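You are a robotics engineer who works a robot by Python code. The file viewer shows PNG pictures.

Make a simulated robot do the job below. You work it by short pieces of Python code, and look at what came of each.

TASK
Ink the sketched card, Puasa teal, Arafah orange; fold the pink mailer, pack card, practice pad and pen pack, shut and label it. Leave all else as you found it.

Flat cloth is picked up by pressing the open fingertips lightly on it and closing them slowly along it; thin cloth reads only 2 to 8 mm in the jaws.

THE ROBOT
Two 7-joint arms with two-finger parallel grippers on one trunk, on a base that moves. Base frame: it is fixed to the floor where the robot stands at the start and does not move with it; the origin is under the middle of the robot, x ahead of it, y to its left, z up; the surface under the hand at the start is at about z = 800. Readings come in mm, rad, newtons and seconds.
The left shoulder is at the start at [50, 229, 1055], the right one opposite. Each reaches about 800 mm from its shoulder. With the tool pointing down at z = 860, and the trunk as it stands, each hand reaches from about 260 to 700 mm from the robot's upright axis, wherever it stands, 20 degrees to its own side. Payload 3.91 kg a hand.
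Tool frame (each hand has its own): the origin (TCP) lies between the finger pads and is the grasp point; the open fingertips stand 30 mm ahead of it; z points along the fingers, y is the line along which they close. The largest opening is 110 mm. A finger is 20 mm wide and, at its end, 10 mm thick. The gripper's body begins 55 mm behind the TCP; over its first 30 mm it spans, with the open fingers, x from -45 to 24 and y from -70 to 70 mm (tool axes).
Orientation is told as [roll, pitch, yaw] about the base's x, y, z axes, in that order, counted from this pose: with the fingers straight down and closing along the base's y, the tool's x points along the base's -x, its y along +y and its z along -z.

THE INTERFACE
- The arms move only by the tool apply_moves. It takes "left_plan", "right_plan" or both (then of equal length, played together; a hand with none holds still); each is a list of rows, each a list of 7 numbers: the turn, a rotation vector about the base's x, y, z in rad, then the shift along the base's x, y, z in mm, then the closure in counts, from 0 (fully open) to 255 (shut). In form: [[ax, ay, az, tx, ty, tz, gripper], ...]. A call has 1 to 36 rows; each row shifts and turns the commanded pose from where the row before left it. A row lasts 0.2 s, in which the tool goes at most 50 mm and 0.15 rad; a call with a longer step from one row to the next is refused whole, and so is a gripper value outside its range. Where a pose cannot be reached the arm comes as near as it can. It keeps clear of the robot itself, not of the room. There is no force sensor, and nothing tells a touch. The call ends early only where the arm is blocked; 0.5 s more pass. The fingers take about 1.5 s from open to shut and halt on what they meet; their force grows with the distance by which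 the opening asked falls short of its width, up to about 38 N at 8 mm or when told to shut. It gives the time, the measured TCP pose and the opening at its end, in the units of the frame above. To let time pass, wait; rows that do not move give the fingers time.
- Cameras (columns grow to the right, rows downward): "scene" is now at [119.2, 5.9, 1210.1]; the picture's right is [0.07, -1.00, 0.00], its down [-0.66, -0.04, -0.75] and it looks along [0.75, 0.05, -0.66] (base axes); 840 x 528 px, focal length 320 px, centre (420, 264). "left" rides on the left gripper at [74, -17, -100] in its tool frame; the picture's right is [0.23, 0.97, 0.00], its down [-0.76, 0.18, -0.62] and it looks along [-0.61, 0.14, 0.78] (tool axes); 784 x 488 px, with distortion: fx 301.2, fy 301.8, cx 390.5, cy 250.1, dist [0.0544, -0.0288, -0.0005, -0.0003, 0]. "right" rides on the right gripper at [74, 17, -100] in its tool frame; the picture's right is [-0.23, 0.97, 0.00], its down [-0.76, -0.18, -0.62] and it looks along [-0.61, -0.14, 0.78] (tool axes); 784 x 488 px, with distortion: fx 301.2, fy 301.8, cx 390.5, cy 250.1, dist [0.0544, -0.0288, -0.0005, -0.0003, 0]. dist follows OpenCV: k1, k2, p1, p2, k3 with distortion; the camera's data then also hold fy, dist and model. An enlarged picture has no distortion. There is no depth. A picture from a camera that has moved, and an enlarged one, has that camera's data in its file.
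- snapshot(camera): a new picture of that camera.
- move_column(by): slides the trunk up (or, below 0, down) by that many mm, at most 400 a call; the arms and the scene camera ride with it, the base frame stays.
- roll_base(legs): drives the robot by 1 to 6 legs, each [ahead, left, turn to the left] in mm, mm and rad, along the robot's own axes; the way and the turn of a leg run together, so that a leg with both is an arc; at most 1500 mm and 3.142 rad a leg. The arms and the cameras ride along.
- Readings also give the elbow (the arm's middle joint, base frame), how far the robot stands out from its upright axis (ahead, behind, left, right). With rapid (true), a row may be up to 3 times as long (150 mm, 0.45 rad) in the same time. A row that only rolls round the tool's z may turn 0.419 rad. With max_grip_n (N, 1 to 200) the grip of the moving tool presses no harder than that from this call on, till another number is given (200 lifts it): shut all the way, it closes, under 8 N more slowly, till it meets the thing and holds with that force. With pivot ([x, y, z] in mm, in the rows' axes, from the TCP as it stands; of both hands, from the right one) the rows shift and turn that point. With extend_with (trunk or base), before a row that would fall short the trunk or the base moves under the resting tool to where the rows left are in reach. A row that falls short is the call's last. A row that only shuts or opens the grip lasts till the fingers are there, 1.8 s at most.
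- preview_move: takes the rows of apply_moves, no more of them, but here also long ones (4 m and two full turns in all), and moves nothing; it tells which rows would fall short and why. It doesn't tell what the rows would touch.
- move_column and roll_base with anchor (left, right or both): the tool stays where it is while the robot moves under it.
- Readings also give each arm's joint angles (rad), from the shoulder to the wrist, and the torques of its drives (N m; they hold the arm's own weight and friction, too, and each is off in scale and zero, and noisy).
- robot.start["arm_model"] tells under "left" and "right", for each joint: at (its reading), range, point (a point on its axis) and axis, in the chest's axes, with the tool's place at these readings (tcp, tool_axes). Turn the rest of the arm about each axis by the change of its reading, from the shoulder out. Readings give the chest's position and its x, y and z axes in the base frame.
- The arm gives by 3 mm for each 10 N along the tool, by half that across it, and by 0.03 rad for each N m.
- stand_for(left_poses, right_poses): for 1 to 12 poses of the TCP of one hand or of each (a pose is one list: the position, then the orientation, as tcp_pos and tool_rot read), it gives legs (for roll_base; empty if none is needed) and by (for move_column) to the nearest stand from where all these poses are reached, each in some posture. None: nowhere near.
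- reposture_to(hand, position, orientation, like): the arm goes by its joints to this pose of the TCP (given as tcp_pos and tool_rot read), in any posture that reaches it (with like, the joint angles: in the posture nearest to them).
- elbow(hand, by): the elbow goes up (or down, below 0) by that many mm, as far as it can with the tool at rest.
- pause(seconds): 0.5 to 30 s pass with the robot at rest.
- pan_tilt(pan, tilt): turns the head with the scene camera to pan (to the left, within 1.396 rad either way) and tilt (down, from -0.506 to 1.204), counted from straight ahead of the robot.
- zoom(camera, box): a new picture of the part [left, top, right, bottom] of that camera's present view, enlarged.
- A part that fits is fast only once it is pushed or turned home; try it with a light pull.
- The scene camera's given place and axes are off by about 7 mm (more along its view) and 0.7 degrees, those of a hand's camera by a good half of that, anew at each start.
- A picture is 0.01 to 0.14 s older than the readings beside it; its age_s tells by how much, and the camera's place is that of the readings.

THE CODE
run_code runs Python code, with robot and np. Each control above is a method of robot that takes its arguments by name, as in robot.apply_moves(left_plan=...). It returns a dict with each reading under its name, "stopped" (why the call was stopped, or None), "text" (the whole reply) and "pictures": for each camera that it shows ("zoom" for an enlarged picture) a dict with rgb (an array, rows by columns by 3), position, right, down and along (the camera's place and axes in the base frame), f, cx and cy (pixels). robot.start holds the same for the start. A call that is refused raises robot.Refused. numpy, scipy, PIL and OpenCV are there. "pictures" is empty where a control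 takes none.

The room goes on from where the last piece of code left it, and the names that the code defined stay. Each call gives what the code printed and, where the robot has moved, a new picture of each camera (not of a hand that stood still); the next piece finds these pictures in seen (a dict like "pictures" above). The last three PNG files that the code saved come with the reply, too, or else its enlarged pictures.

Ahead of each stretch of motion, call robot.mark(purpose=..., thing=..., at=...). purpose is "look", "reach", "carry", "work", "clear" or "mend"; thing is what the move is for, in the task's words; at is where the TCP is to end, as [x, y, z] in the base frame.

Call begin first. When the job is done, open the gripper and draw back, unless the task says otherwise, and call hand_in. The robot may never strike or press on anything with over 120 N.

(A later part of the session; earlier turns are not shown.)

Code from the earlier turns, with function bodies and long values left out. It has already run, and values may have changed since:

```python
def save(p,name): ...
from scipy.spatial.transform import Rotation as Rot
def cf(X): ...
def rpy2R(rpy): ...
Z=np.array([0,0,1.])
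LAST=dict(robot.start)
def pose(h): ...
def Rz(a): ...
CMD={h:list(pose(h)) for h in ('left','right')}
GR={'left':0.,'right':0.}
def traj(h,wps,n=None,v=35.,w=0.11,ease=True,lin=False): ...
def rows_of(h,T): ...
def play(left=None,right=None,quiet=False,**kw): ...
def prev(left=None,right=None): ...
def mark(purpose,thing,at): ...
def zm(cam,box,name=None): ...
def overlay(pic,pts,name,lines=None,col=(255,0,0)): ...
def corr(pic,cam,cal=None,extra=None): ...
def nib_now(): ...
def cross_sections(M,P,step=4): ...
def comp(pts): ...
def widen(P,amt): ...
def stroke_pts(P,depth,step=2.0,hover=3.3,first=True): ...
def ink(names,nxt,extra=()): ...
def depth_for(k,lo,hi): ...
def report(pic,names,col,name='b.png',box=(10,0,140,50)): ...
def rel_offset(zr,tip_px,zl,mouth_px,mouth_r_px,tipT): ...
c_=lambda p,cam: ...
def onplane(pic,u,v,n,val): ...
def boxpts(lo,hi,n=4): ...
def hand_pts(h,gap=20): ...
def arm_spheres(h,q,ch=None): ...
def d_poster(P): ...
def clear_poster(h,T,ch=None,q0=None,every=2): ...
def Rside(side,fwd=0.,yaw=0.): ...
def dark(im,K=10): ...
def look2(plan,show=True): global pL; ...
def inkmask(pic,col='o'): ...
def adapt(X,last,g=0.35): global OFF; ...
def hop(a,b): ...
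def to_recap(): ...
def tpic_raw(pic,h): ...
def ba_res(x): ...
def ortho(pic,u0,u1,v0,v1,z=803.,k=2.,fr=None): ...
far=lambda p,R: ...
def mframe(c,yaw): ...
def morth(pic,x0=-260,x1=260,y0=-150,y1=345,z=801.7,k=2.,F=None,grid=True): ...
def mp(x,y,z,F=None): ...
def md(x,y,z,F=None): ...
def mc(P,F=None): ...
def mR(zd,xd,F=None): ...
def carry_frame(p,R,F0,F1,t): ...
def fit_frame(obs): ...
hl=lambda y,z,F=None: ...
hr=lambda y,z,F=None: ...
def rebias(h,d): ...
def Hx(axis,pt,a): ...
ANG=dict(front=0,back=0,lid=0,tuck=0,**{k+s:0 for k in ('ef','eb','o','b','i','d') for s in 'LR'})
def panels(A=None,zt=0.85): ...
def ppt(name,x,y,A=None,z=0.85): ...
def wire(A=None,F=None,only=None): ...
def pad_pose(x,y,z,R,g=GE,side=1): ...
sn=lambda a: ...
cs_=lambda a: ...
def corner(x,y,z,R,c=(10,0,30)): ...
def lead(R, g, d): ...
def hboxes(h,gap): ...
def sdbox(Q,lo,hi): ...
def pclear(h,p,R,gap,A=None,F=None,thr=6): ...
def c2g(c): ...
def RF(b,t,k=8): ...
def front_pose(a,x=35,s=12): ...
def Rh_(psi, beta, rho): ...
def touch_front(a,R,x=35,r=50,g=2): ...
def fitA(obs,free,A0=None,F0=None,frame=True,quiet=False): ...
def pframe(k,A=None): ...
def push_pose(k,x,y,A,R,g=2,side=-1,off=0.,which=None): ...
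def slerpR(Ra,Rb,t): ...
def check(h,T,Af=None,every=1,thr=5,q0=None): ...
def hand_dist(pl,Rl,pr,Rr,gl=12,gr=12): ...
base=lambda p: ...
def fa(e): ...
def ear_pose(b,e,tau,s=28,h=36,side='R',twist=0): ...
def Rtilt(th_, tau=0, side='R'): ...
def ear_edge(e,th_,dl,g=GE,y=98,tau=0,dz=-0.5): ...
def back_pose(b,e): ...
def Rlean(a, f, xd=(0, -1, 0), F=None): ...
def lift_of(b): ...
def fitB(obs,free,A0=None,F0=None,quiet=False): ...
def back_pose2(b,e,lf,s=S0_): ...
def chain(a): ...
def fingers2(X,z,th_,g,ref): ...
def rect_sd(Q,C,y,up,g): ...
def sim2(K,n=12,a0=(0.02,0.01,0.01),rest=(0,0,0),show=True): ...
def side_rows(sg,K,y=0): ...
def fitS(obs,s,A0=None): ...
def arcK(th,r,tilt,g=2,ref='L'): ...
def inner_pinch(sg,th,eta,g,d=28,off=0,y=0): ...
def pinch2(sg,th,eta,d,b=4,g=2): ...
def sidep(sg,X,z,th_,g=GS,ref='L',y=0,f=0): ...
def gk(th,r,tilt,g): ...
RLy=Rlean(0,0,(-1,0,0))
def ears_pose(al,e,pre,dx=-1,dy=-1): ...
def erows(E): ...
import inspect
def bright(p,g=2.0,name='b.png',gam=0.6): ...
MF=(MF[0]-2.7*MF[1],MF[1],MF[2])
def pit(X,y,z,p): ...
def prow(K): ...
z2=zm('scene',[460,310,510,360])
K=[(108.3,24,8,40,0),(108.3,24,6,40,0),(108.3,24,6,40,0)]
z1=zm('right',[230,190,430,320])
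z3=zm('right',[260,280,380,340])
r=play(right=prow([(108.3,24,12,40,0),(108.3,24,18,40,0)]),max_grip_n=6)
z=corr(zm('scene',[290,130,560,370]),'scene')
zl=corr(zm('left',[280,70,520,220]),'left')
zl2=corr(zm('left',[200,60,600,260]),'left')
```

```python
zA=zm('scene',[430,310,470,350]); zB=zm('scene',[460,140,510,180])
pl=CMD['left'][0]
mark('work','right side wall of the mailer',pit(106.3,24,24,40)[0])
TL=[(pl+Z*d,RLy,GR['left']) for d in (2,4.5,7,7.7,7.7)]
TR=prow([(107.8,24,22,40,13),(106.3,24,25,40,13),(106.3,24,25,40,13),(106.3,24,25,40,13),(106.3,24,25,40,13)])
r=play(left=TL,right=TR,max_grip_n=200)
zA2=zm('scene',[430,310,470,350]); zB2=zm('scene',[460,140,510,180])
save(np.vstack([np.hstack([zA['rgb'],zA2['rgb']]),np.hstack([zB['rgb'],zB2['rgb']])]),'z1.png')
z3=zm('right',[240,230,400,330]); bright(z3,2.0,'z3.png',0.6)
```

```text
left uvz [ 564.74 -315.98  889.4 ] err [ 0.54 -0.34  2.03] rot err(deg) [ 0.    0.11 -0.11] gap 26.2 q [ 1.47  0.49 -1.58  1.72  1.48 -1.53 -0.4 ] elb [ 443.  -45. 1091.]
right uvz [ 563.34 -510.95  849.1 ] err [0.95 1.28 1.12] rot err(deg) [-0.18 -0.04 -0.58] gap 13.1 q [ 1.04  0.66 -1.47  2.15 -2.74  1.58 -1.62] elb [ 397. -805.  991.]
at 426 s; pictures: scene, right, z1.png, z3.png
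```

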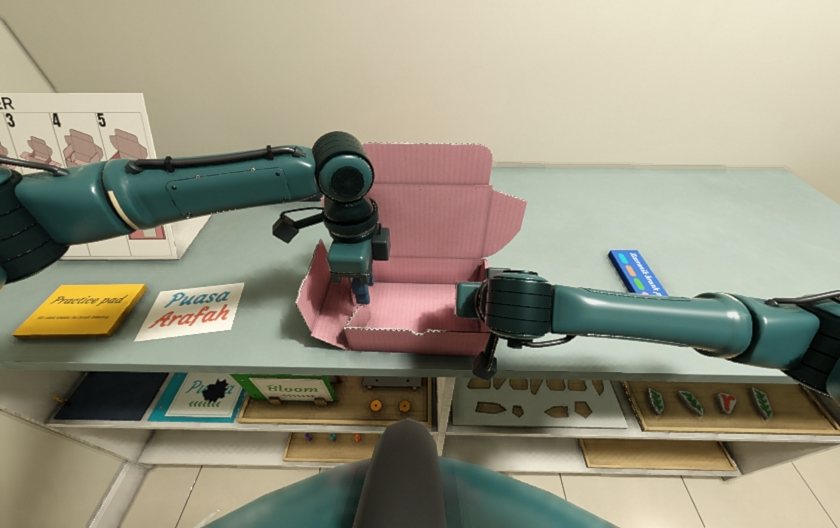

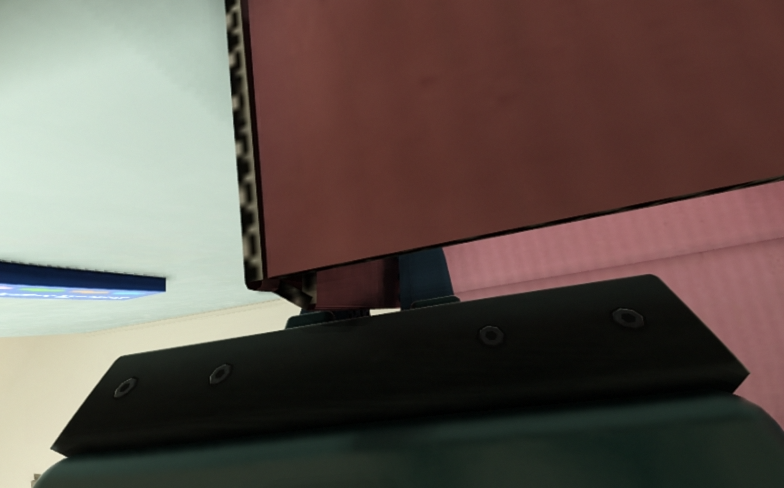

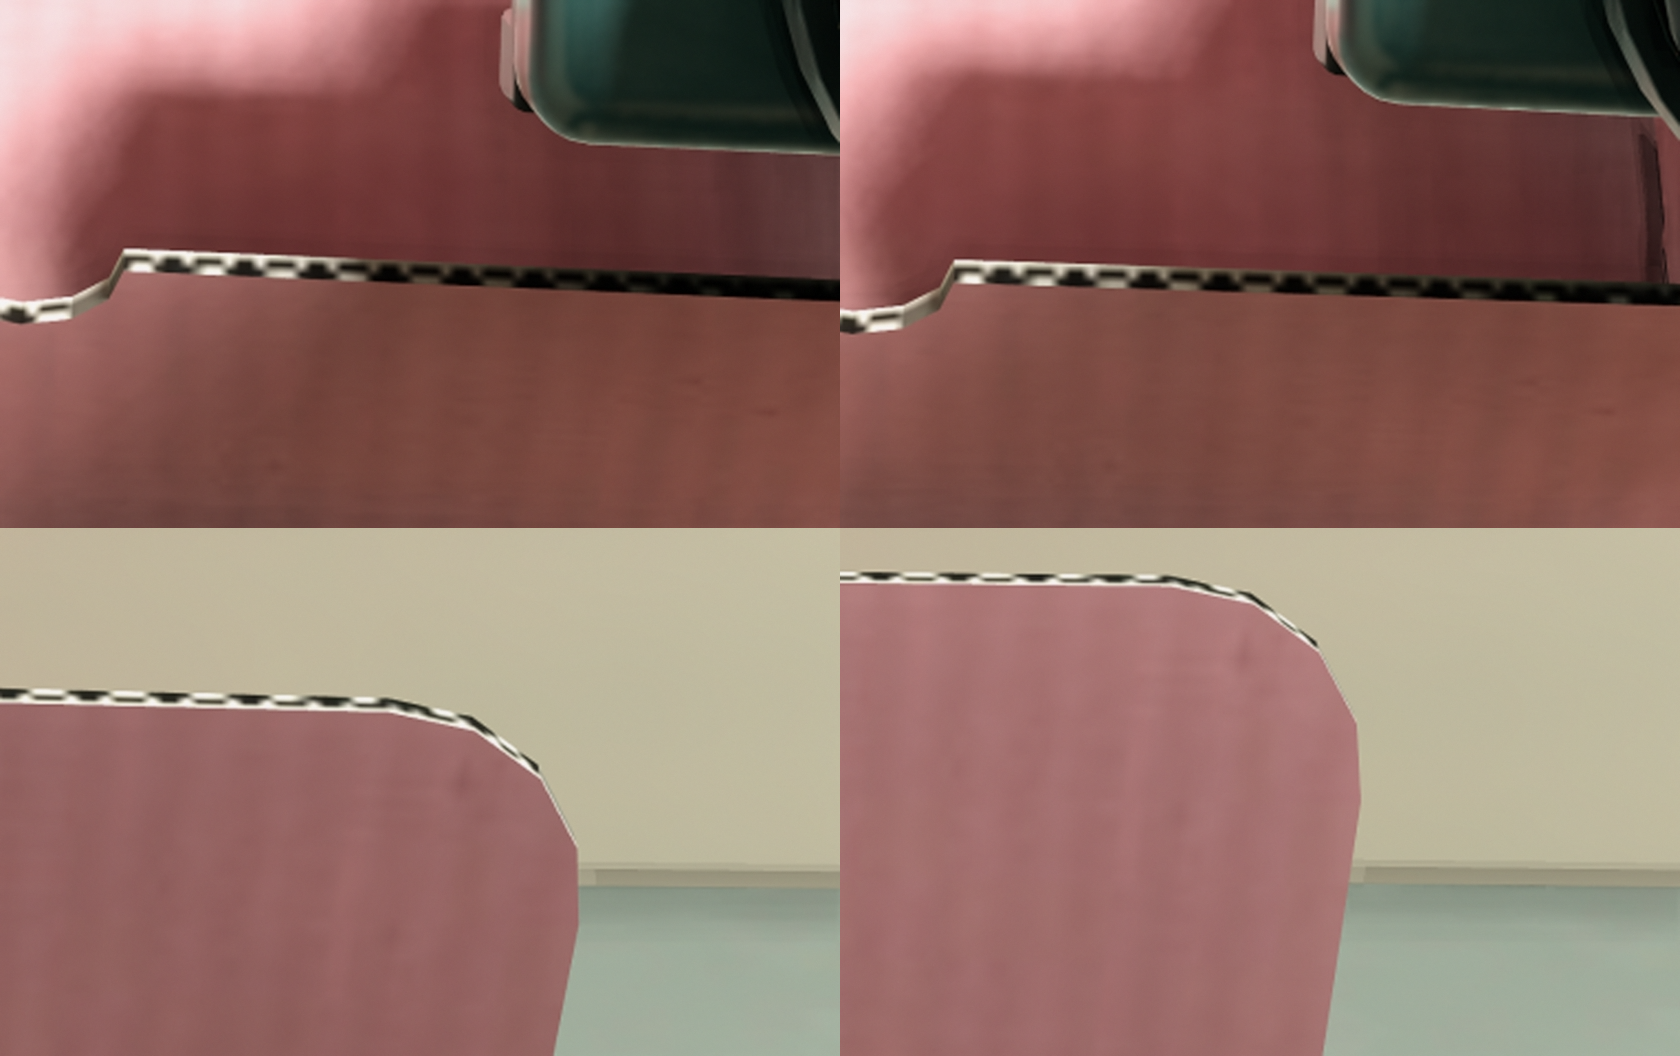

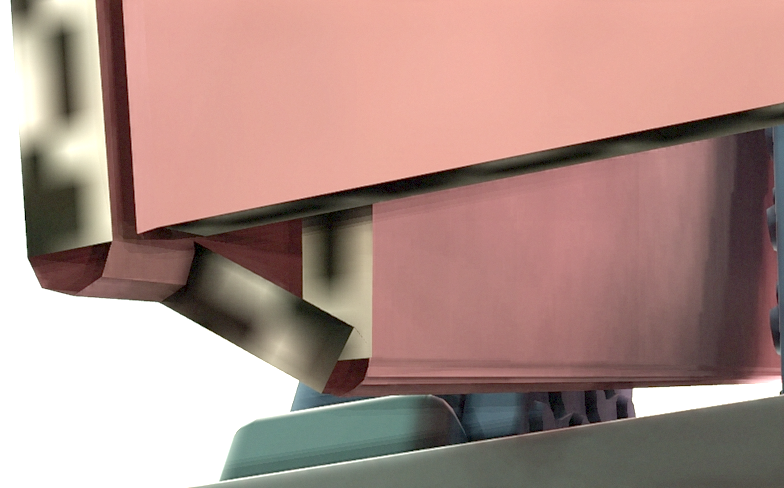

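```python
mark('work','right side wall of the mailer',pit(107.3,24,11,40)[0])
K=[(107,24,24,40,0),(107.3,24,22,40,0),(107.3,24,19,40,0),(107.3,24,16,40,0),(107.3,24,13,40,0),(107.3,24,10,40,0)]
r=play(right=prow(K),max_grip_n=8)
print([l for l in r['text'].split('\n') if not l.startswith(('left','right','chest','robot','stands','trunk','head'))])
z3=zm('right',[240,250,400,350]); bright(z3,2.0,'z3.png',0.6)
z2=zm('scene',[460,310,510,360]); bright(z2,1.2,'z2.png',0.8)
```

```text
right uvz [ 562.46 -513.26  842.6 ] err [ 0.12 -0.03  9.62] rot err(deg) [ 0.23  0.28 -0.42] gap 9.9 q [ 1.03  0.66 -1.48  2.14 -2.75  1.56 -1.62] elb [ 396. -801.  990.]
['clock: 427.7']
at 428 s; pictures: scene, right, z3.png, z2.png
```

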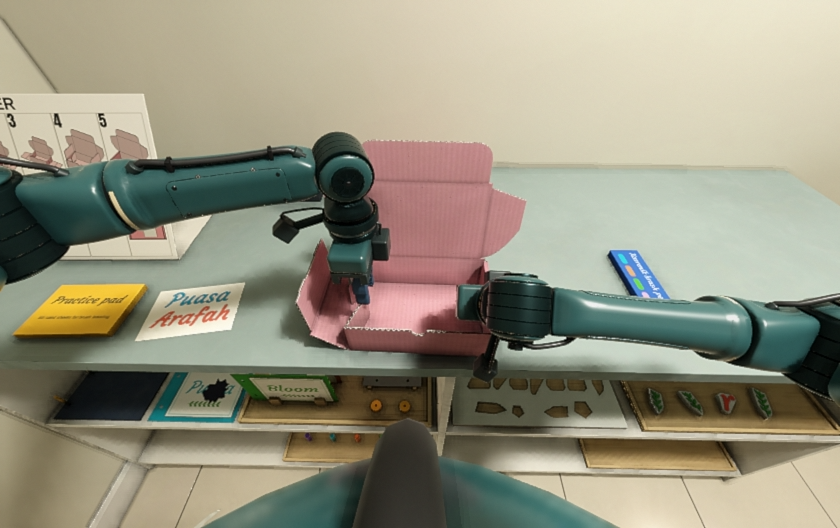

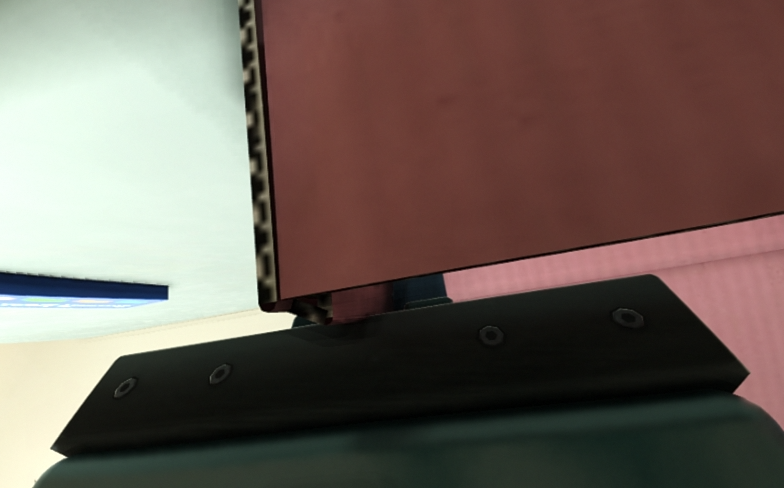

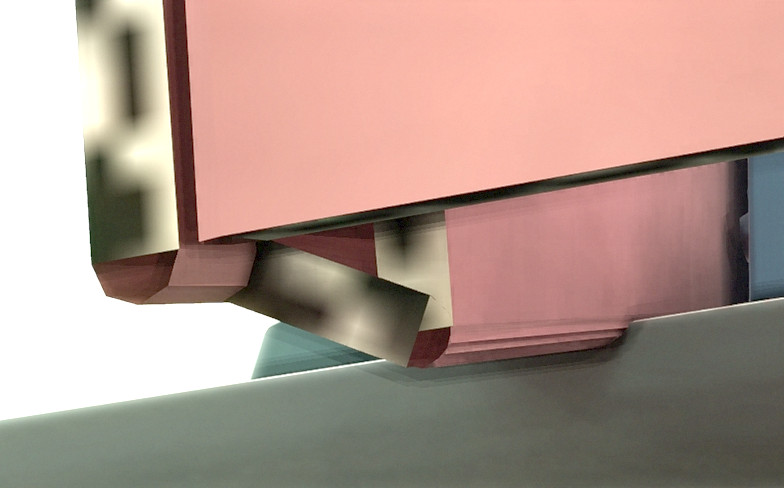

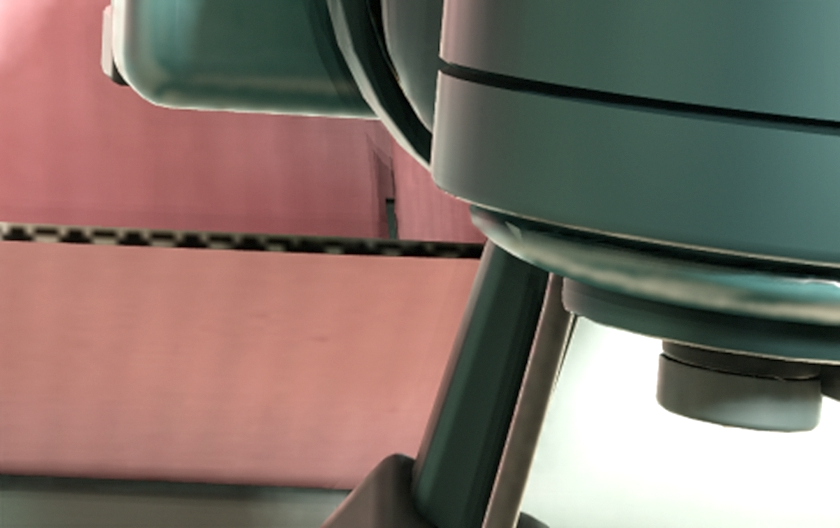

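```python
mark('work','right side wall of the mailer',pit(107.3,24,4,40)[0])
K=[(107,24,7,40,0),(106.8,24,4,40,0),(106.8,24,4,40,0)]
r=play(right=prow(K),max_grip_n=8)
print([l for l in r['text'].split('\n') if not l.startswith(('left','right','chest','robot','stands','trunk','head'))])
z3=zm('right',[240,250,400,350]); bright(z3,2.0,'z3.png',0.6)
z2=zm('scene',[460,310,510,360]); bright(z2,1.2,'z2.png',0.8)
```

```text
right uvz [ 562.55 -511.66  840.2 ] err [ 0.18  1.07 13.22] rot err(deg) [ 0.12  0.69 -0.7 ] gap 10.0 q [ 1.03  0.66 -1.48  2.13 -2.74  1.55 -1.62] elb [ 396. -801.  990.]
['clock: 428.5']
at 430 s; pictures: scene, z3.png, z2.png
```

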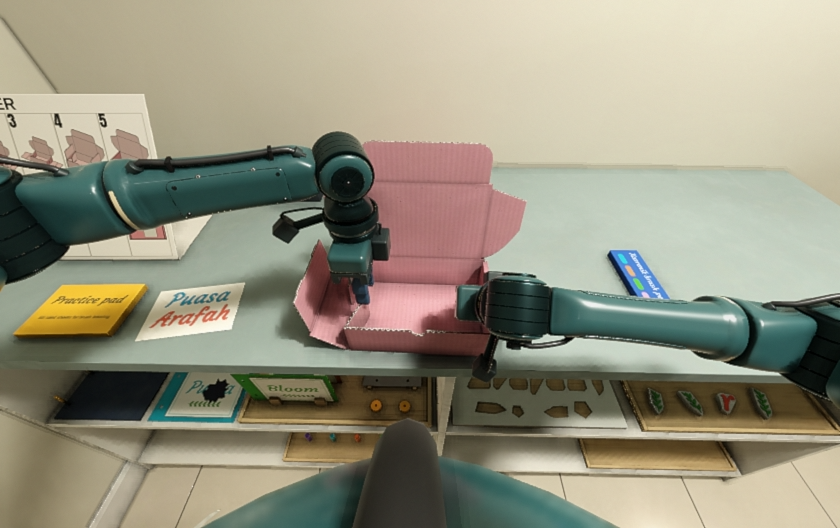

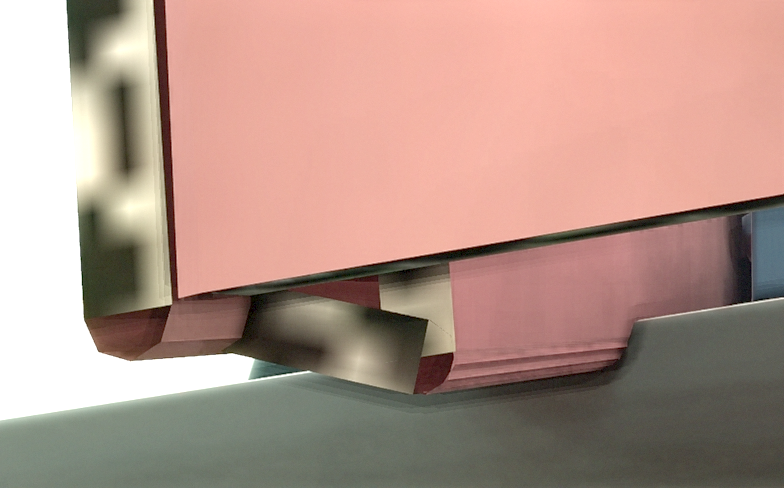

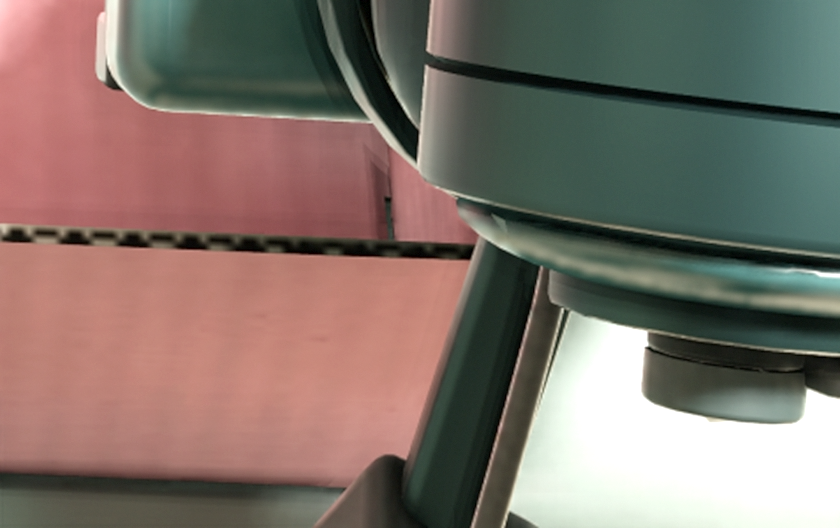

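```python
mark('work','right side wall of the mailer',pit(106.8,24,-2,40)[0])
K=[(106.8,24,1,40,0),(106.8,24,-2,40,0),(106.8,24,-2,40,0)]
r=play(right=prow(K),max_grip_n=8)
print([l for l in r['text'].split('\n') if not l.startswith(('left','right','chest','robot','stands','trunk','head'))], LAST['right_joint torques'])
z3=zm('right',[240,270,400,370]); bright(z3,2.0,'z3.png',0.6)
z2=zm('scene',[460,310,510,360]); bright(z2,1.2,'z2.png',0.8)
```

```text
right uvz [ 562.77 -512.39  838.5 ] err [ 0.4   0.34 17.52] rot err(deg) [ 0.05  1.1  -0.72] gap 10.1 q [ 1.03  0.66 -1.48  2.13 -2.73  1.55 -1.62] elb [ 396. -804.  989.]
['clock: 430.7'] [-3.05, 0.65, -5.72, -2.03, 2.32, -0.85, -0.29]
at 432 s; pictures: scene, z3.png, z2.png
```

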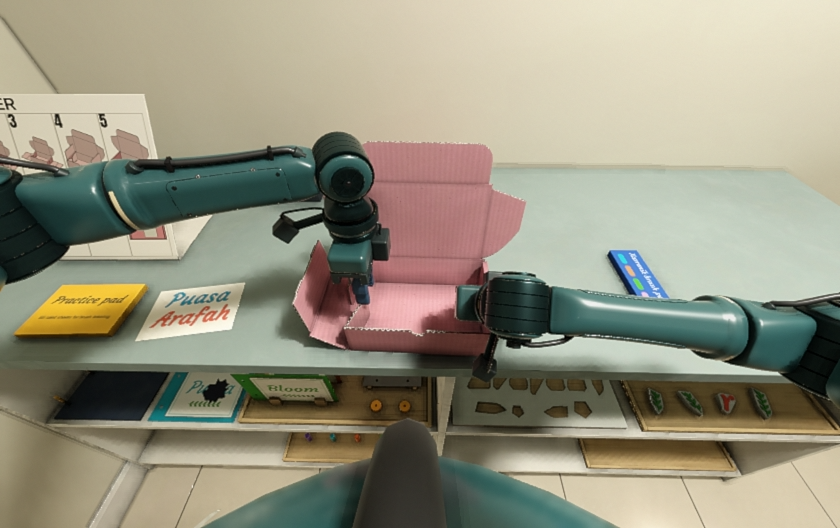

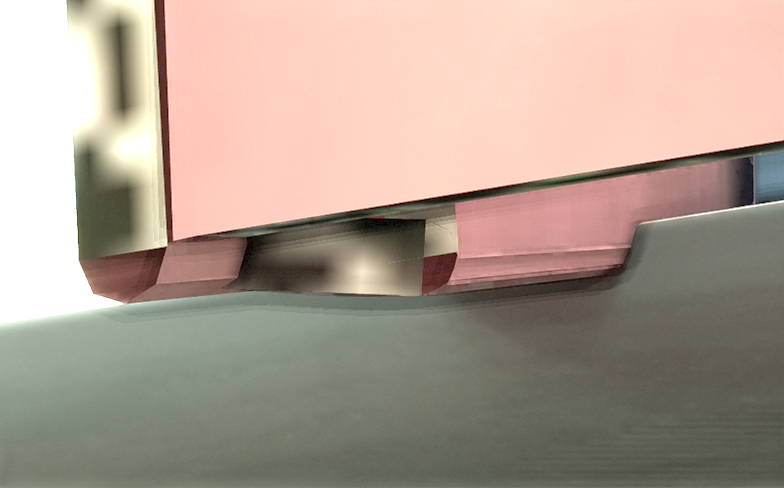

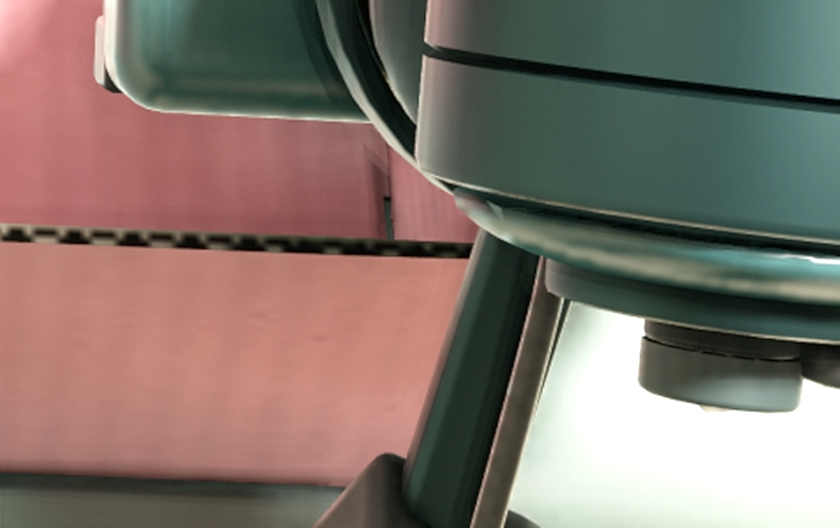

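```python
K=[(106.8,24,-4,40,0),(106.8,24,-6,40,0),(106.8,24,-6,40,0)]
r=play(right=prow(K),max_grip_n=8)
print([l for l in r['text'].split('\n') if not l.startswith(('left','right','chest','robot','stands','trunk','head'))], LAST['right_joint torques'])
z3=zm('right',[240,270,400,370]); bright(z3,2.0,'z3.png',0.6)
mark('work','right side wall of the mailer',pit(106.5,24,23,40)[0])
K=[(106.8,24,2,40,0),(106.8,24,11,40,0),(106.8,24,17,40,0),(106.5,24,21,40,16),(106.5,24,24,40,16),(106.5,24,24,40,16)]
r=play(right=prow(K),max_grip_n=8)
print(LAST['right_joint torques'])
z4=zm('right',[230,230,390,330]); bright(z4,2.0,'z4.png',0.6)
z2=zm('scene',[460,310,510,360]); bright(z2,1.2,'z2.png',0.8)
```

```text
right uvz [ 562.35 -511.64  836.8 ] err [-0.01  1.09 19.82] rot err(deg) [ 0.16  1.66 -0.53] gap 10.2 q [ 1.03  0.66 -1.47  2.13 -2.72  1.55 -1.63] elb [ 396. -804.  989.]
['clock: 434.9'] [-4.58, 1.18, -5.7, -3.15, 2.63, -0.79, -0.14]
right uvz [ 563.42 -511.97  846.8 ] err [ 1.04  0.46 -0.18] rot err(deg) [-0.31  0.02 -0.12] gap 15.9 q [ 1.03  0.66 -1.46  2.15 -2.74  1.58 -1.64] elb [ 396. -804.  989.]
[11.2, 1.78, 2.25, 2.18, -0.82, -0.01, -0.04]
at 437 s; pictures: scene, right, z3.png, z4.png, z2.png
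```

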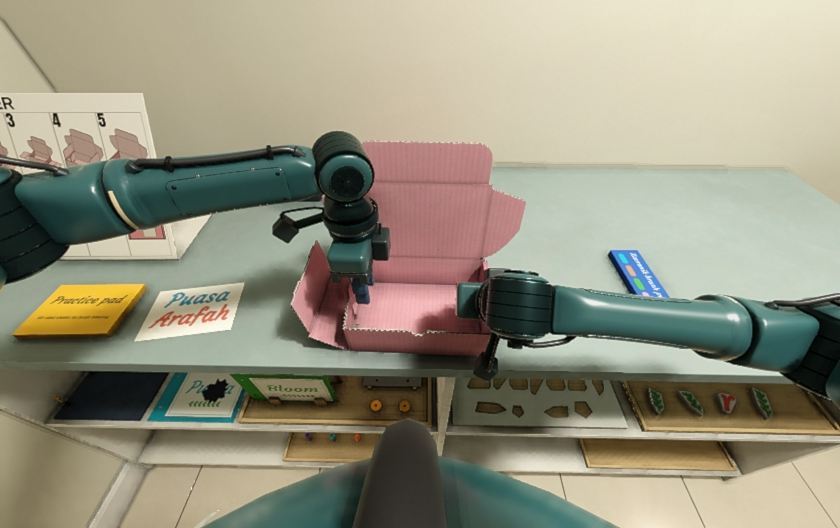

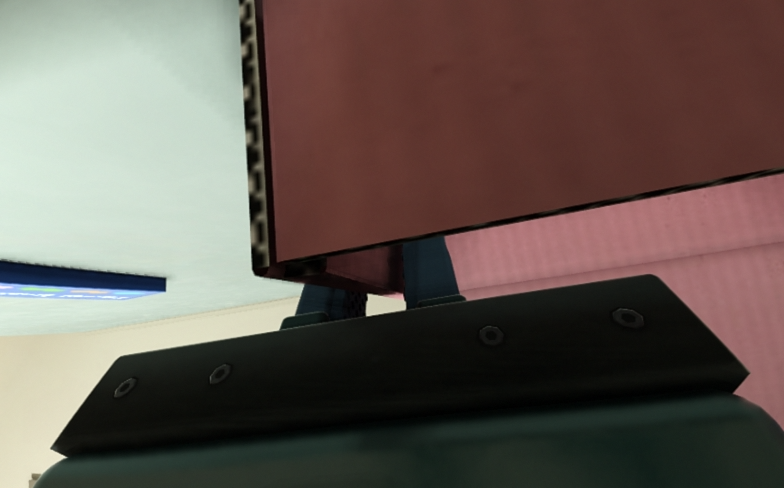

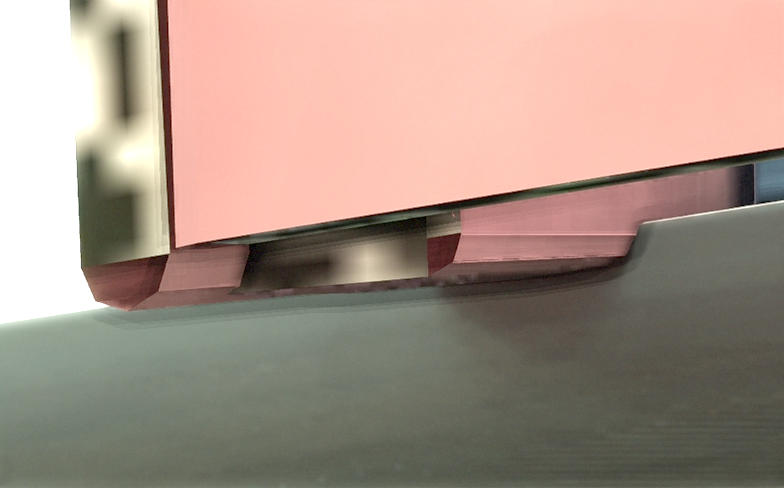

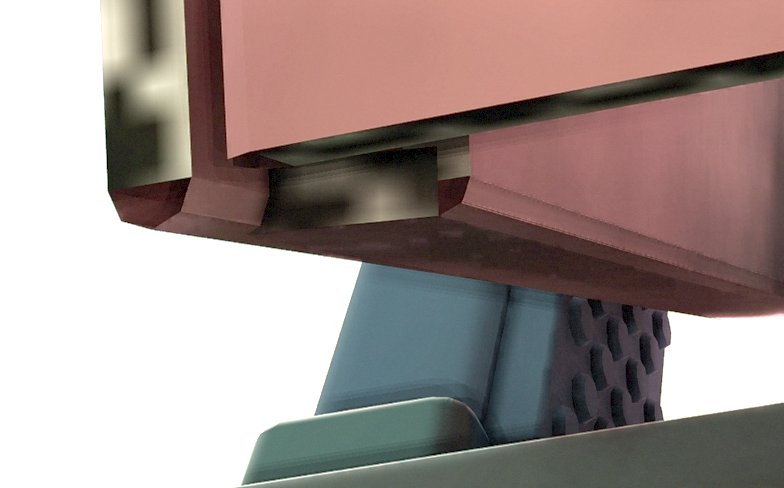

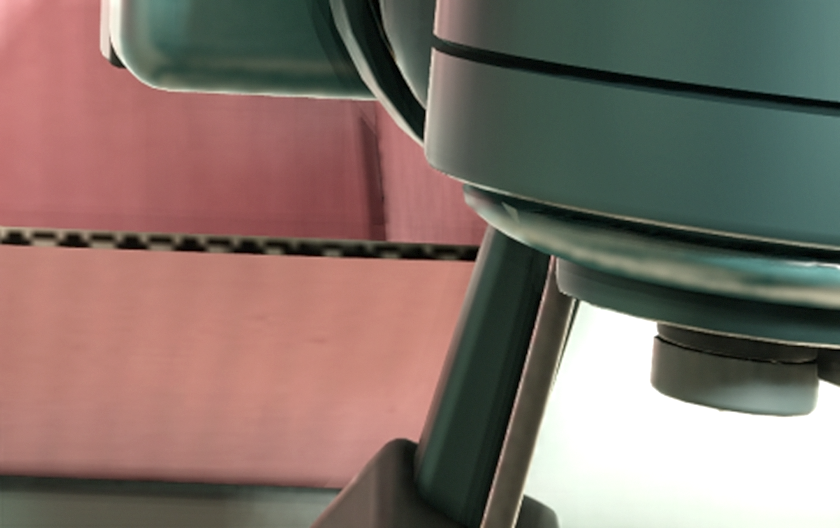

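```python
ANG.update(oR=90,bR=88,iR=92,back=87,front=88.5,oL=34)
z=corr(zm('scene',[280,225,400,365]),'scene'); save(z,'z1.png')
overlay(z,[],'z2.png',wire(ANG,MF,['front','floor','oL','bL','iL']))
zf=corr(zm('scene',[330,130,540,370]),'scene')
overlay(zf,[],'z3.png',wire(ANG,MF,['front','back','lid','tuck','dR','floor']))
```

```text
at 437 s; pictures: z1.png, z2.png, z3.png
```

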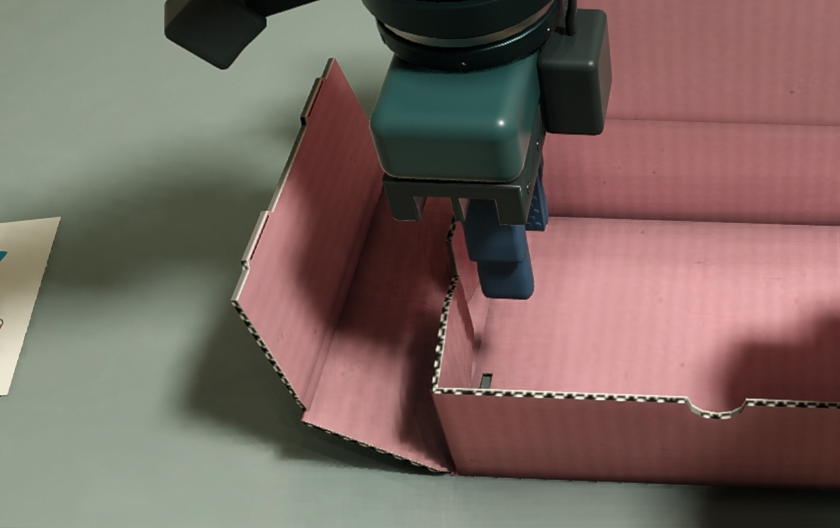

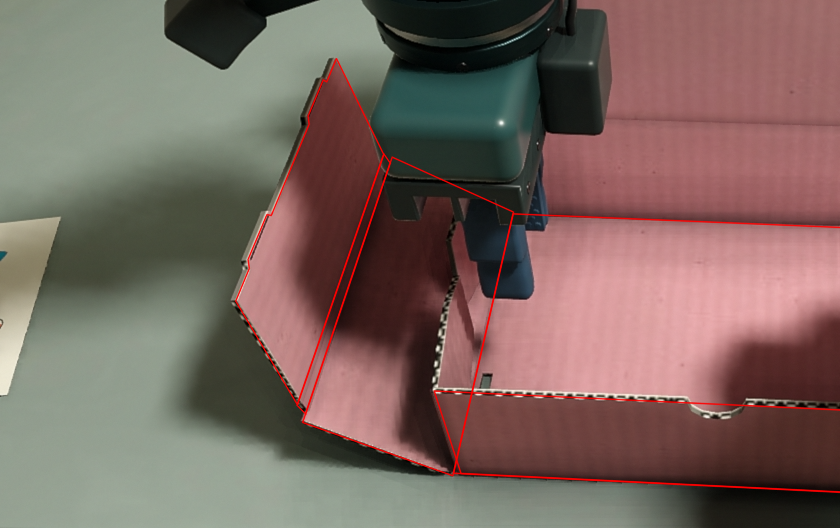

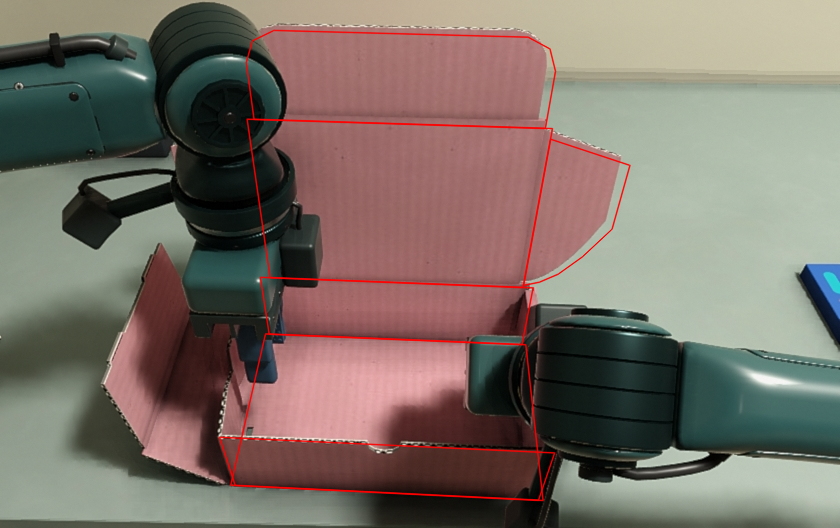

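```python
obs=[(z,(450,474),'floor',(-111.2,-73.2,0.8)),(z,(303,422),'oL',(-176.8,-73.2,0.85)),(z,(235,301),'iL',(-246.6,-66,0.85)),(z,(333,59),'iL',(-246.6,66,0.85)),
     (z,(435,389),'front',(-108,-136.8,0.85)),(zf,(546,124),'lid',(100.2,276.8,1.7)),(zf,(620,157),'dR',(156.2,251,1.7)),(zf,(525,284),'lid',(100.2,138,1.7)),(zf,(500,496),'floor',(85,-73,0.5)),(zf,(500,341),'floor',(90,71,1.9))]
obs=obs[:8]
F1,A1=fitA(obs,['oL','bL','front','back','lid'])
overlay(zf,[],'z3.png',wire(A1,F1,['front','back','lid','tuck','dR','floor','oL','iL']))
l=corr(robot.snapshot(camera='left')['pictures']['left'],'left'); A1.update(efL=92,ebL=92)
overlay(l,[],'l.png',wire(A1,F1,['efL','ebL','floor']))
print(ppt('iL',-246.6,0,A1),ppt('iL',-249.4,0,A1),ppt('oL',-176.8,0,A1))
```

```text
centre [ 563.8 -404.8] yaw -1.48 {'oL': np.float64(34.4), 'bL': np.float64(39.0), 'front': np.float64(88.8), 'back': np.float64(88.1), 'lid': np.float64(-3.8)} res [ 2.3  0.5 -1.   0.3  0.6  0.1 -0.8 -1.1 -1.2 -0.3  0.9 -2.7  3.7  1.2 -5.   0.5]
[-174.36    0.    107.06] [-174.68    0.    109.84] [-165.31    0.     37.94]
at 437 s; pictures: z3.png, l.png
```

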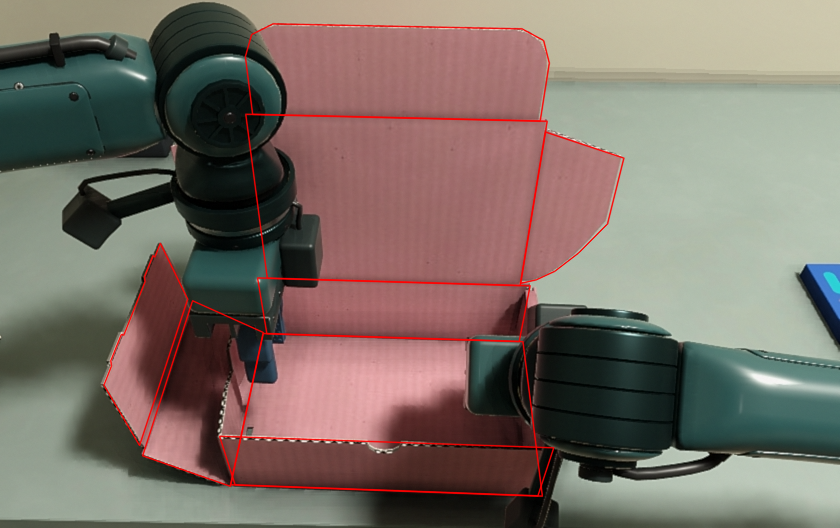

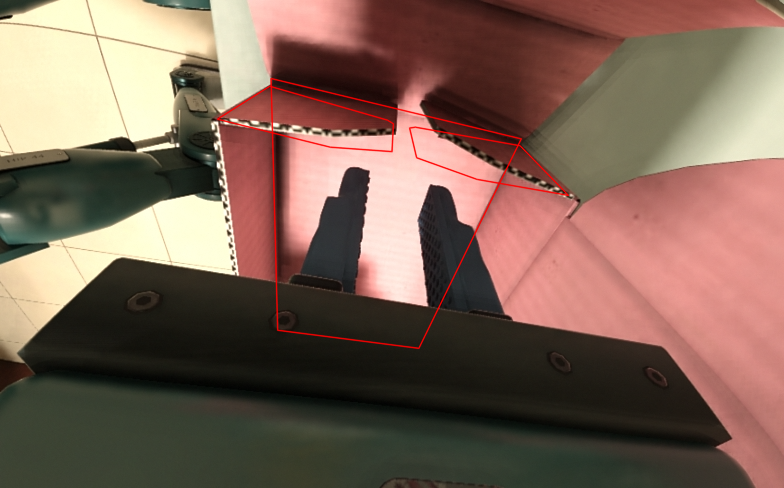

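```python
MF=F1; ANG.update({k:float(v) for k,v in A1.items()}); ANG.update(efL=85,ebL=80)
print(mc(pose('right')[0]),mc(pit(108,24,24,40)[0]))
p0,R0=CMD['left']
Rm=slerpR(R0,sidep(-1,207,128,38,48,'L')[1],0.45)
W=[(mp(-98,-8,125),slerpR(R0,sidep(-1,207,128,38,48,'L')[1],0.1),None),(mp(-150,-18,165),Rm,40),(*sidep(-1,200,133,38,48,'L'),48),(*sidep(-1,211,104,54,55,'L'),55),(*sidep(-1,200,93,66,55,'L'),55)]
TA=traj('left',W,v=40,w=0.135)
print(len(TA)); q=check('left',TA,thr=10)
KR=[(186,93.5,66,55,'L'),(172,94,66,55,'L'),(156,95,66,55,'L'),(141,96,66,55,'L')]+[gk(t,52,66,55) for t in (47,57,67,77,84,89)]
KR2=[(113,53.5,57,55),(112.2,55,49,55),(112,56,41,55),(112,57,33,51),(112,56,25,51),(111.8,54,17,47),(111.8,51,9,47)]
KR2=[k+('G',) for k in KR2]
KR3=[k+('G',) for k in [(111.8,46,3,42),(111.7,41,0,37),(111.7,35,0,31),(111.7,30,0,25),(111.7,26,0,19)]]
TB=side_rows(-1,KR+KR2+KR3)
q=check('left',TB,thr=-50,every=3,q0=q)
q=check('left',prow([(-106,24,27,40,14),(-108,24,0,40,8)]),thr=-50,q0=q)
print(prev(left=TA+TB[:20])['text'][:300])
```

```text
[107.17   2.41  46.8 ] [108.     4.72  46.98]
18
0 [-92.  -4. 104.] [ 1.49  0.51 -1.55  1.73  1.53 -1.56 -0.36] e 0.0 elb z 1097 {} hands 99
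1 [-99.  -9. 128.] [ 1.51  0.55 -1.5   1.74  1.61 -1.58 -0.27] e 0.0 elb z 1104 {} hands 117
2 [-109.  -12.  141.] [ 1.52  0.59 -1.47  1.75  1.67 -1.59 -0.19] e 0.0 elb z 1107 {} hands 131
3 [-120.  -15.  152.] [ 1.52  0.64 -1.44  1.76  1.72 -1.59 -0.11] e 0.0 elb z 1108 {} hands 144
4 [-132.  -18.  160.] [ 1.52  0.7  -1.42  1.76  1.77 -1.58 -0.04] e 0.0 elb z 1108 {} hands 152
5 [-145.  -18.  165.] [ 1.51  0.75 -1.4   1.77  1.82 -1.56  0.03] e 0.0 elb z 1107 {} hands 160
6 [-157.  -17.  165.] [ 1.49  0.8  -1.39  1.76  1.85 -1.53  0.09] e 0.0 elb z 1104 {} hands 169
7 [-171.  -15.  164.] [ 1.47  0.85 -1.38  1.75  1.89 -1.51  0.14] e 0.0 elb z 1101 {} hands 180
8 [-186.  -12.  161.] [ 1.45  0.91 -1.37  1.74  1.92 -1.47  0.19] e 0.0 elb z 1098 {} hands 193
9 [-201.   -9.  158.] [ 1.43  0.95 -1.36  1.72  1.95 -1.44  0.24] e 0.0 elb z 1095 {} hands 206
10 [-216.   -6.  153.] [ 1.41  1.   -1.36  1.71  1.98 -1.4   0.28] e 0.0 elb z 1092 {} hands 220
11 [-229.   -3.  147.] [ 1.38  1.04 -1.36  1.69  2.01 -1.36  0.33] e 0.0 elb z 1089 {} hands 233
12 [-240.   -1.  141.] [ 1.35  1.08 -1.36  1.69  2.04 -1.31  0.39] e 0.0 elb z 1087 {} hands 243
13 [-248.    0.  132.] [ 1.31  1.12 -1.35  1.67  2.1  -1.25  0.38] e 0.0 elb z 1082 {} hands 250
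14 [-255.    0.  110.] [ 1.2   1.13 -1.33  1.6   2.22 -1.21  0.22] e 0.0 elb z 1068 {} hands 256
15 [-257.    0.   89.] [ 1.1   1.12 -1.3   1.53  2.35 -1.19  0.06] e 0.0 elb z 1053 {} hands 259
16 [-250.    0.   76.] [ 1.01  1.09 -1.27  1.46  2.47 -1.19 -0.07] e 0.0 elb z 1037 {} hands 253
17 [-243.    0.   71.] [ 0.97  1.06 -1.26  1.44  2.53 -1.19 -0.12] e 0.0 elb z 1028 {} hands 248
0 [-229.    0.   71.] [ 0.97  1.05 -1.26  1.47  2.52 -1.15 -0.09] e 0.0 elb z 1027 {} hands 234
3 [-184.    0.   74.] [ 0.99  1.   -1.28  1.55  2.48 -1.04 -0.01] e 0.0 elb z 1022 {} hands 189
6 [-149.    0.   86.] [ 1.02  0.97 -1.3   1.62  2.44 -0.96  0.08] e 0.0 elb z 1022 {} hands 153
9 [-129.   -0.   90.] [ 1.04  0.94 -1.32  1.65  2.41 -0.92  0.12] e 0.0 elb z 1021 {} hands 134
12 [-111.    0.   97.] [ 1.36  0.86 -1.53  1.77  1.95 -0.96  0.67] e 0.0 elb z 1072 {} hands 111
15 [-98.  -0.  90.] [ 1.55  0.66 -1.69  1.77  1.68 -1.19  1.03] e 0.0 elb z 1110 {} hands 106
18 [-93.   0.  71.] [ 1.61  0.47 -1.8   1.71  1.58 -1.36  1.18] e 0.0 elb z 1125 {} hands 80
21 [-102.   -0.   56.] [ 1.59  0.49 -1.82  1.71  1.55 -1.33  1.16] e 0.0 elb z 1118 {} hands 89
0 [-106.    5.   50.] [ 1.47  0.6  -1.9   2.11  0.57 -1.32  1.72] e 0.0 elb z 1086 {} hands 92
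1 [-108.    5.   23.] [ 1.42  0.59 -1.94  2.07  0.5  -1.28  1.74] e 0.0 elb z 1071 {} hands 95
every row is in reach
every row is in reach
at 437 s; pictures: scene
```

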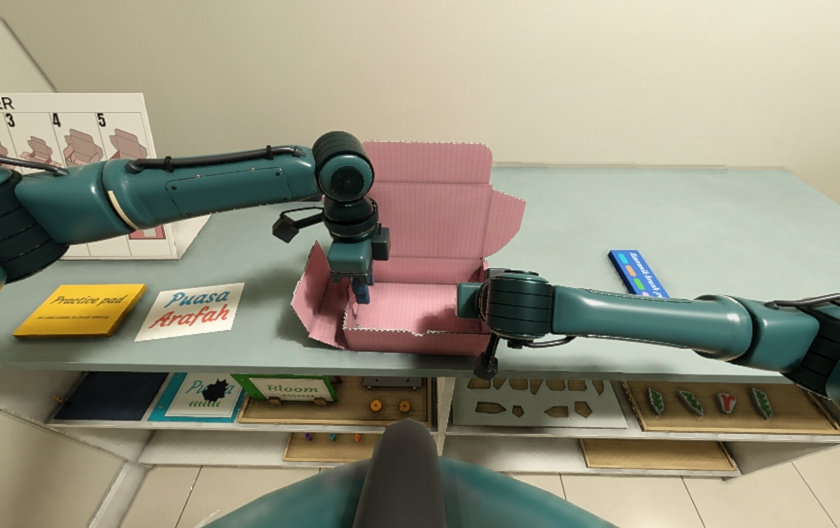

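```python
mark('reach','left side wall of the mailer',TA[-1][0])
TR=prow([(107.6,22,23,40,10),(107.6,22,22,40,0)])+prow([(107.6,22,22,40,0)]*3)+prow([(107.6,22,19.5,40,0)])
r=play(left=TA,right=TR,max_grip_n=15)
z=corr(zm('scene',[230,215,400,365]),'scene'); overlay(z,[],'z2.png',wire(ANG,MF,['front','floor','oL','bL','iL']))
```

```text
left uvz [ 571.56 -162.22  870.  ] err [ 1.49 -0.03 -0.94] rot err(deg) [ -1.97 -78.25 -34.68] gap 55.2 q [ 0.94  1.06 -1.23  1.43  2.52 -1.19 -0.12] elb [ 295.   88. 1027.]
right uvz [ 563.24 -510.94  845.6 ] err [-0.47  1.47  3.12] rot err(deg) [ 54.85  -1.61 -65.59] gap 8.8 q [ 1.03  0.66 -1.46  2.15 -2.75  1.55 -1.65] elb [ 395. -806.  990.]
at 441 s; pictures: scene, right, left, z2.png
```

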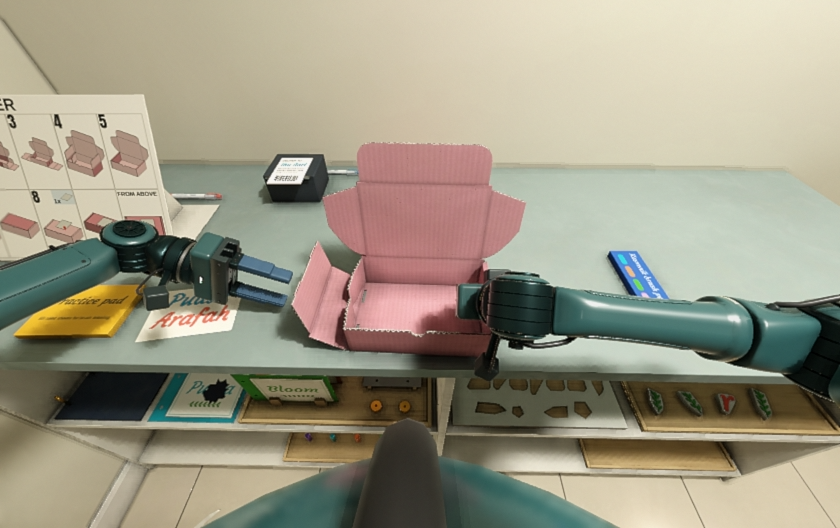

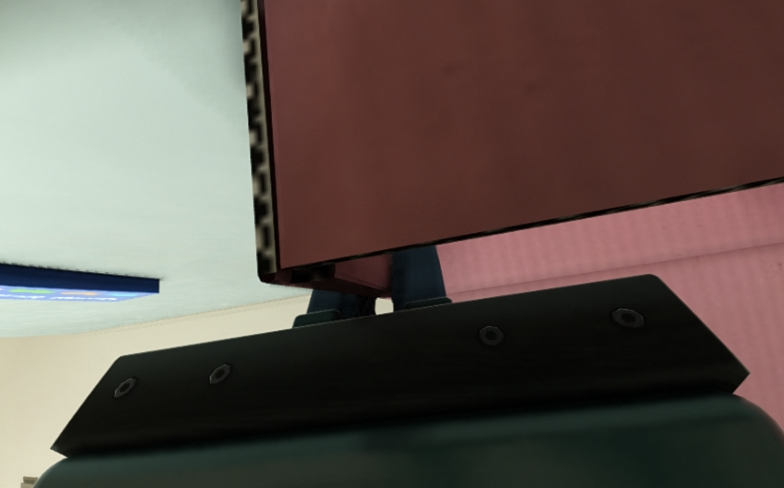

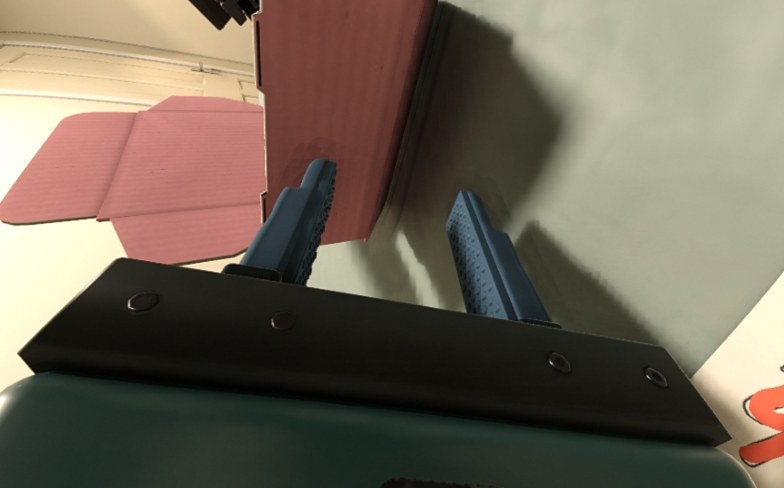

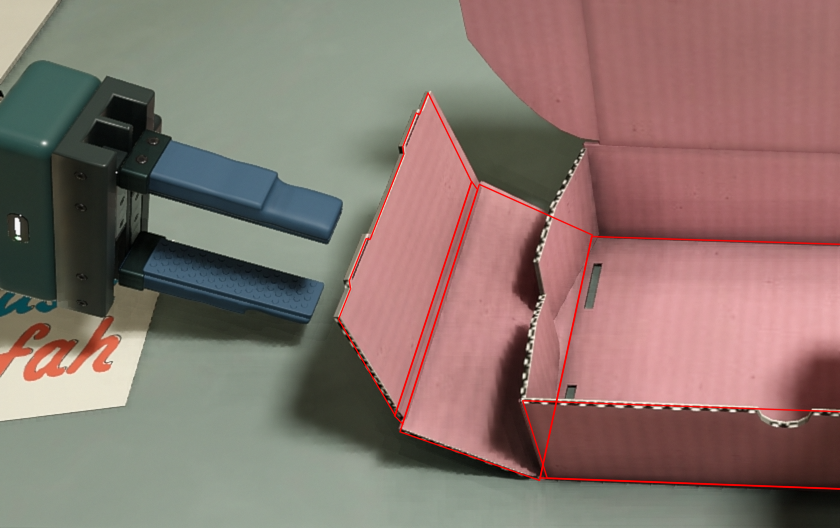

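```python
import types
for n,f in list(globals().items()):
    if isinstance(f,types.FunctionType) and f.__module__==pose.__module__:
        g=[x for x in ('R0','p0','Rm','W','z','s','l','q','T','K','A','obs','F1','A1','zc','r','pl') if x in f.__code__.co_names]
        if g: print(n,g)
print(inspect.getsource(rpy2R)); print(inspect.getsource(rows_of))
R0=np.diag([-1.,1.,-1.])
for h in ('left','right'):
    p,R=pose(h); print(h,np.degrees(cf(Rot.from_matrix(R@CMD[h][1].T).as_rotvec())))
```

```text
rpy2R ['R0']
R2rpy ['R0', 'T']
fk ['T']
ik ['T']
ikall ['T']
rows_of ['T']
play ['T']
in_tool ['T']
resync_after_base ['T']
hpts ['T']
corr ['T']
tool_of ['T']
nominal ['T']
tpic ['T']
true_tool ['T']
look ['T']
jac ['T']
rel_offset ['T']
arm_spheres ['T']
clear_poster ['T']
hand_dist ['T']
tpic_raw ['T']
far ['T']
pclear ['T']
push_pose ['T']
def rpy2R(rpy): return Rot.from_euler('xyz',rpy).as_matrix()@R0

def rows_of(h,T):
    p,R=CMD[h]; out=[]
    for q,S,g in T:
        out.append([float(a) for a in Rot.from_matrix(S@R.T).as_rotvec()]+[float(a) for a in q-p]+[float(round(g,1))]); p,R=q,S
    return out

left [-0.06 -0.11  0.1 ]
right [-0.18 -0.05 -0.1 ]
at 441 s; pictures: none, as the robot has not moved
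```

```python
TB1=side_rows(-1,KR+KR2[:3])
mark('work','left side wall of the mailer',TB1[-1][0])
r=play(left=TB1,max_grip_n=200)
z=corr(zm('scene',[290,245,420,365]),'scene'); save(z,'z2.png')
```

```text
Traceback (most recent call last):
  File "code226", line 3, in <module>
    r=play(left=TB1,max_grip_n=200)
  File "code16", line 39, in play
    r=upd(robot.apply_moves(**args,**kw))
          ~~~~~~~~~~~~~~~~~^^^^^^^^^^^^^
Refused: row 11 steps farther than a row can; nothing moved
at 441 s; pictures: scene
```

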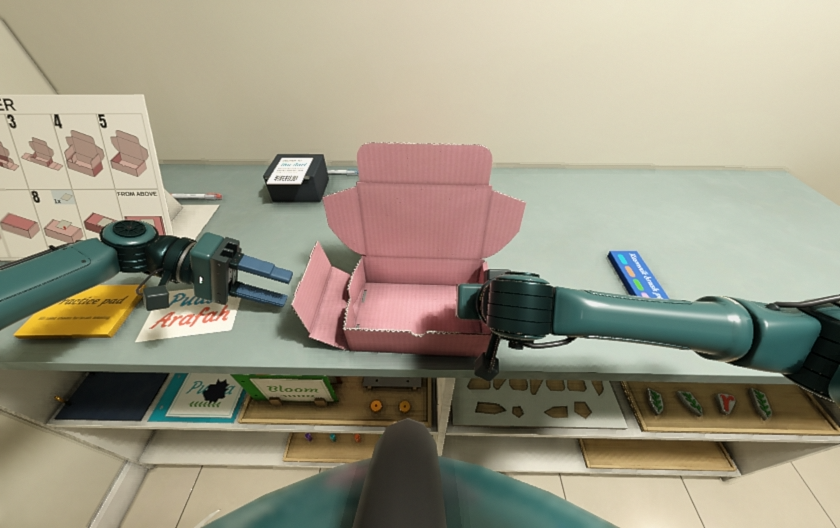

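```python
KR2=[k+('G',) for k in [(113,53.5,58,55),(112.2,55,50,55),(112,56,42,55),(112,57,34,51),(112,56,26,51),(111.8,54,18,47),(111.8,51,10,47)]]
TB1=side_rows(-1,KR+KR2[:4])
mark('work','left side wall of the mailer',TB1[-1][0])
r=play(left=TB1,max_grip_n=200)
z=corr(zm('scene',[290,245,420,365]),'scene'); save(z,'z2.png')
```

```text
left uvz [ 565.99 -297.6   898.  ] err [-0.58 -0.43  1.87] rot err(deg) [ 0.31 -0.12  0.1 ] gap 51.5 q [ 1.45  0.82 -1.61  1.79  1.86 -1.01  0.8 ] elb [ 382.   39. 1090.]
at 444 s; pictures: scene, left, z2.png
```

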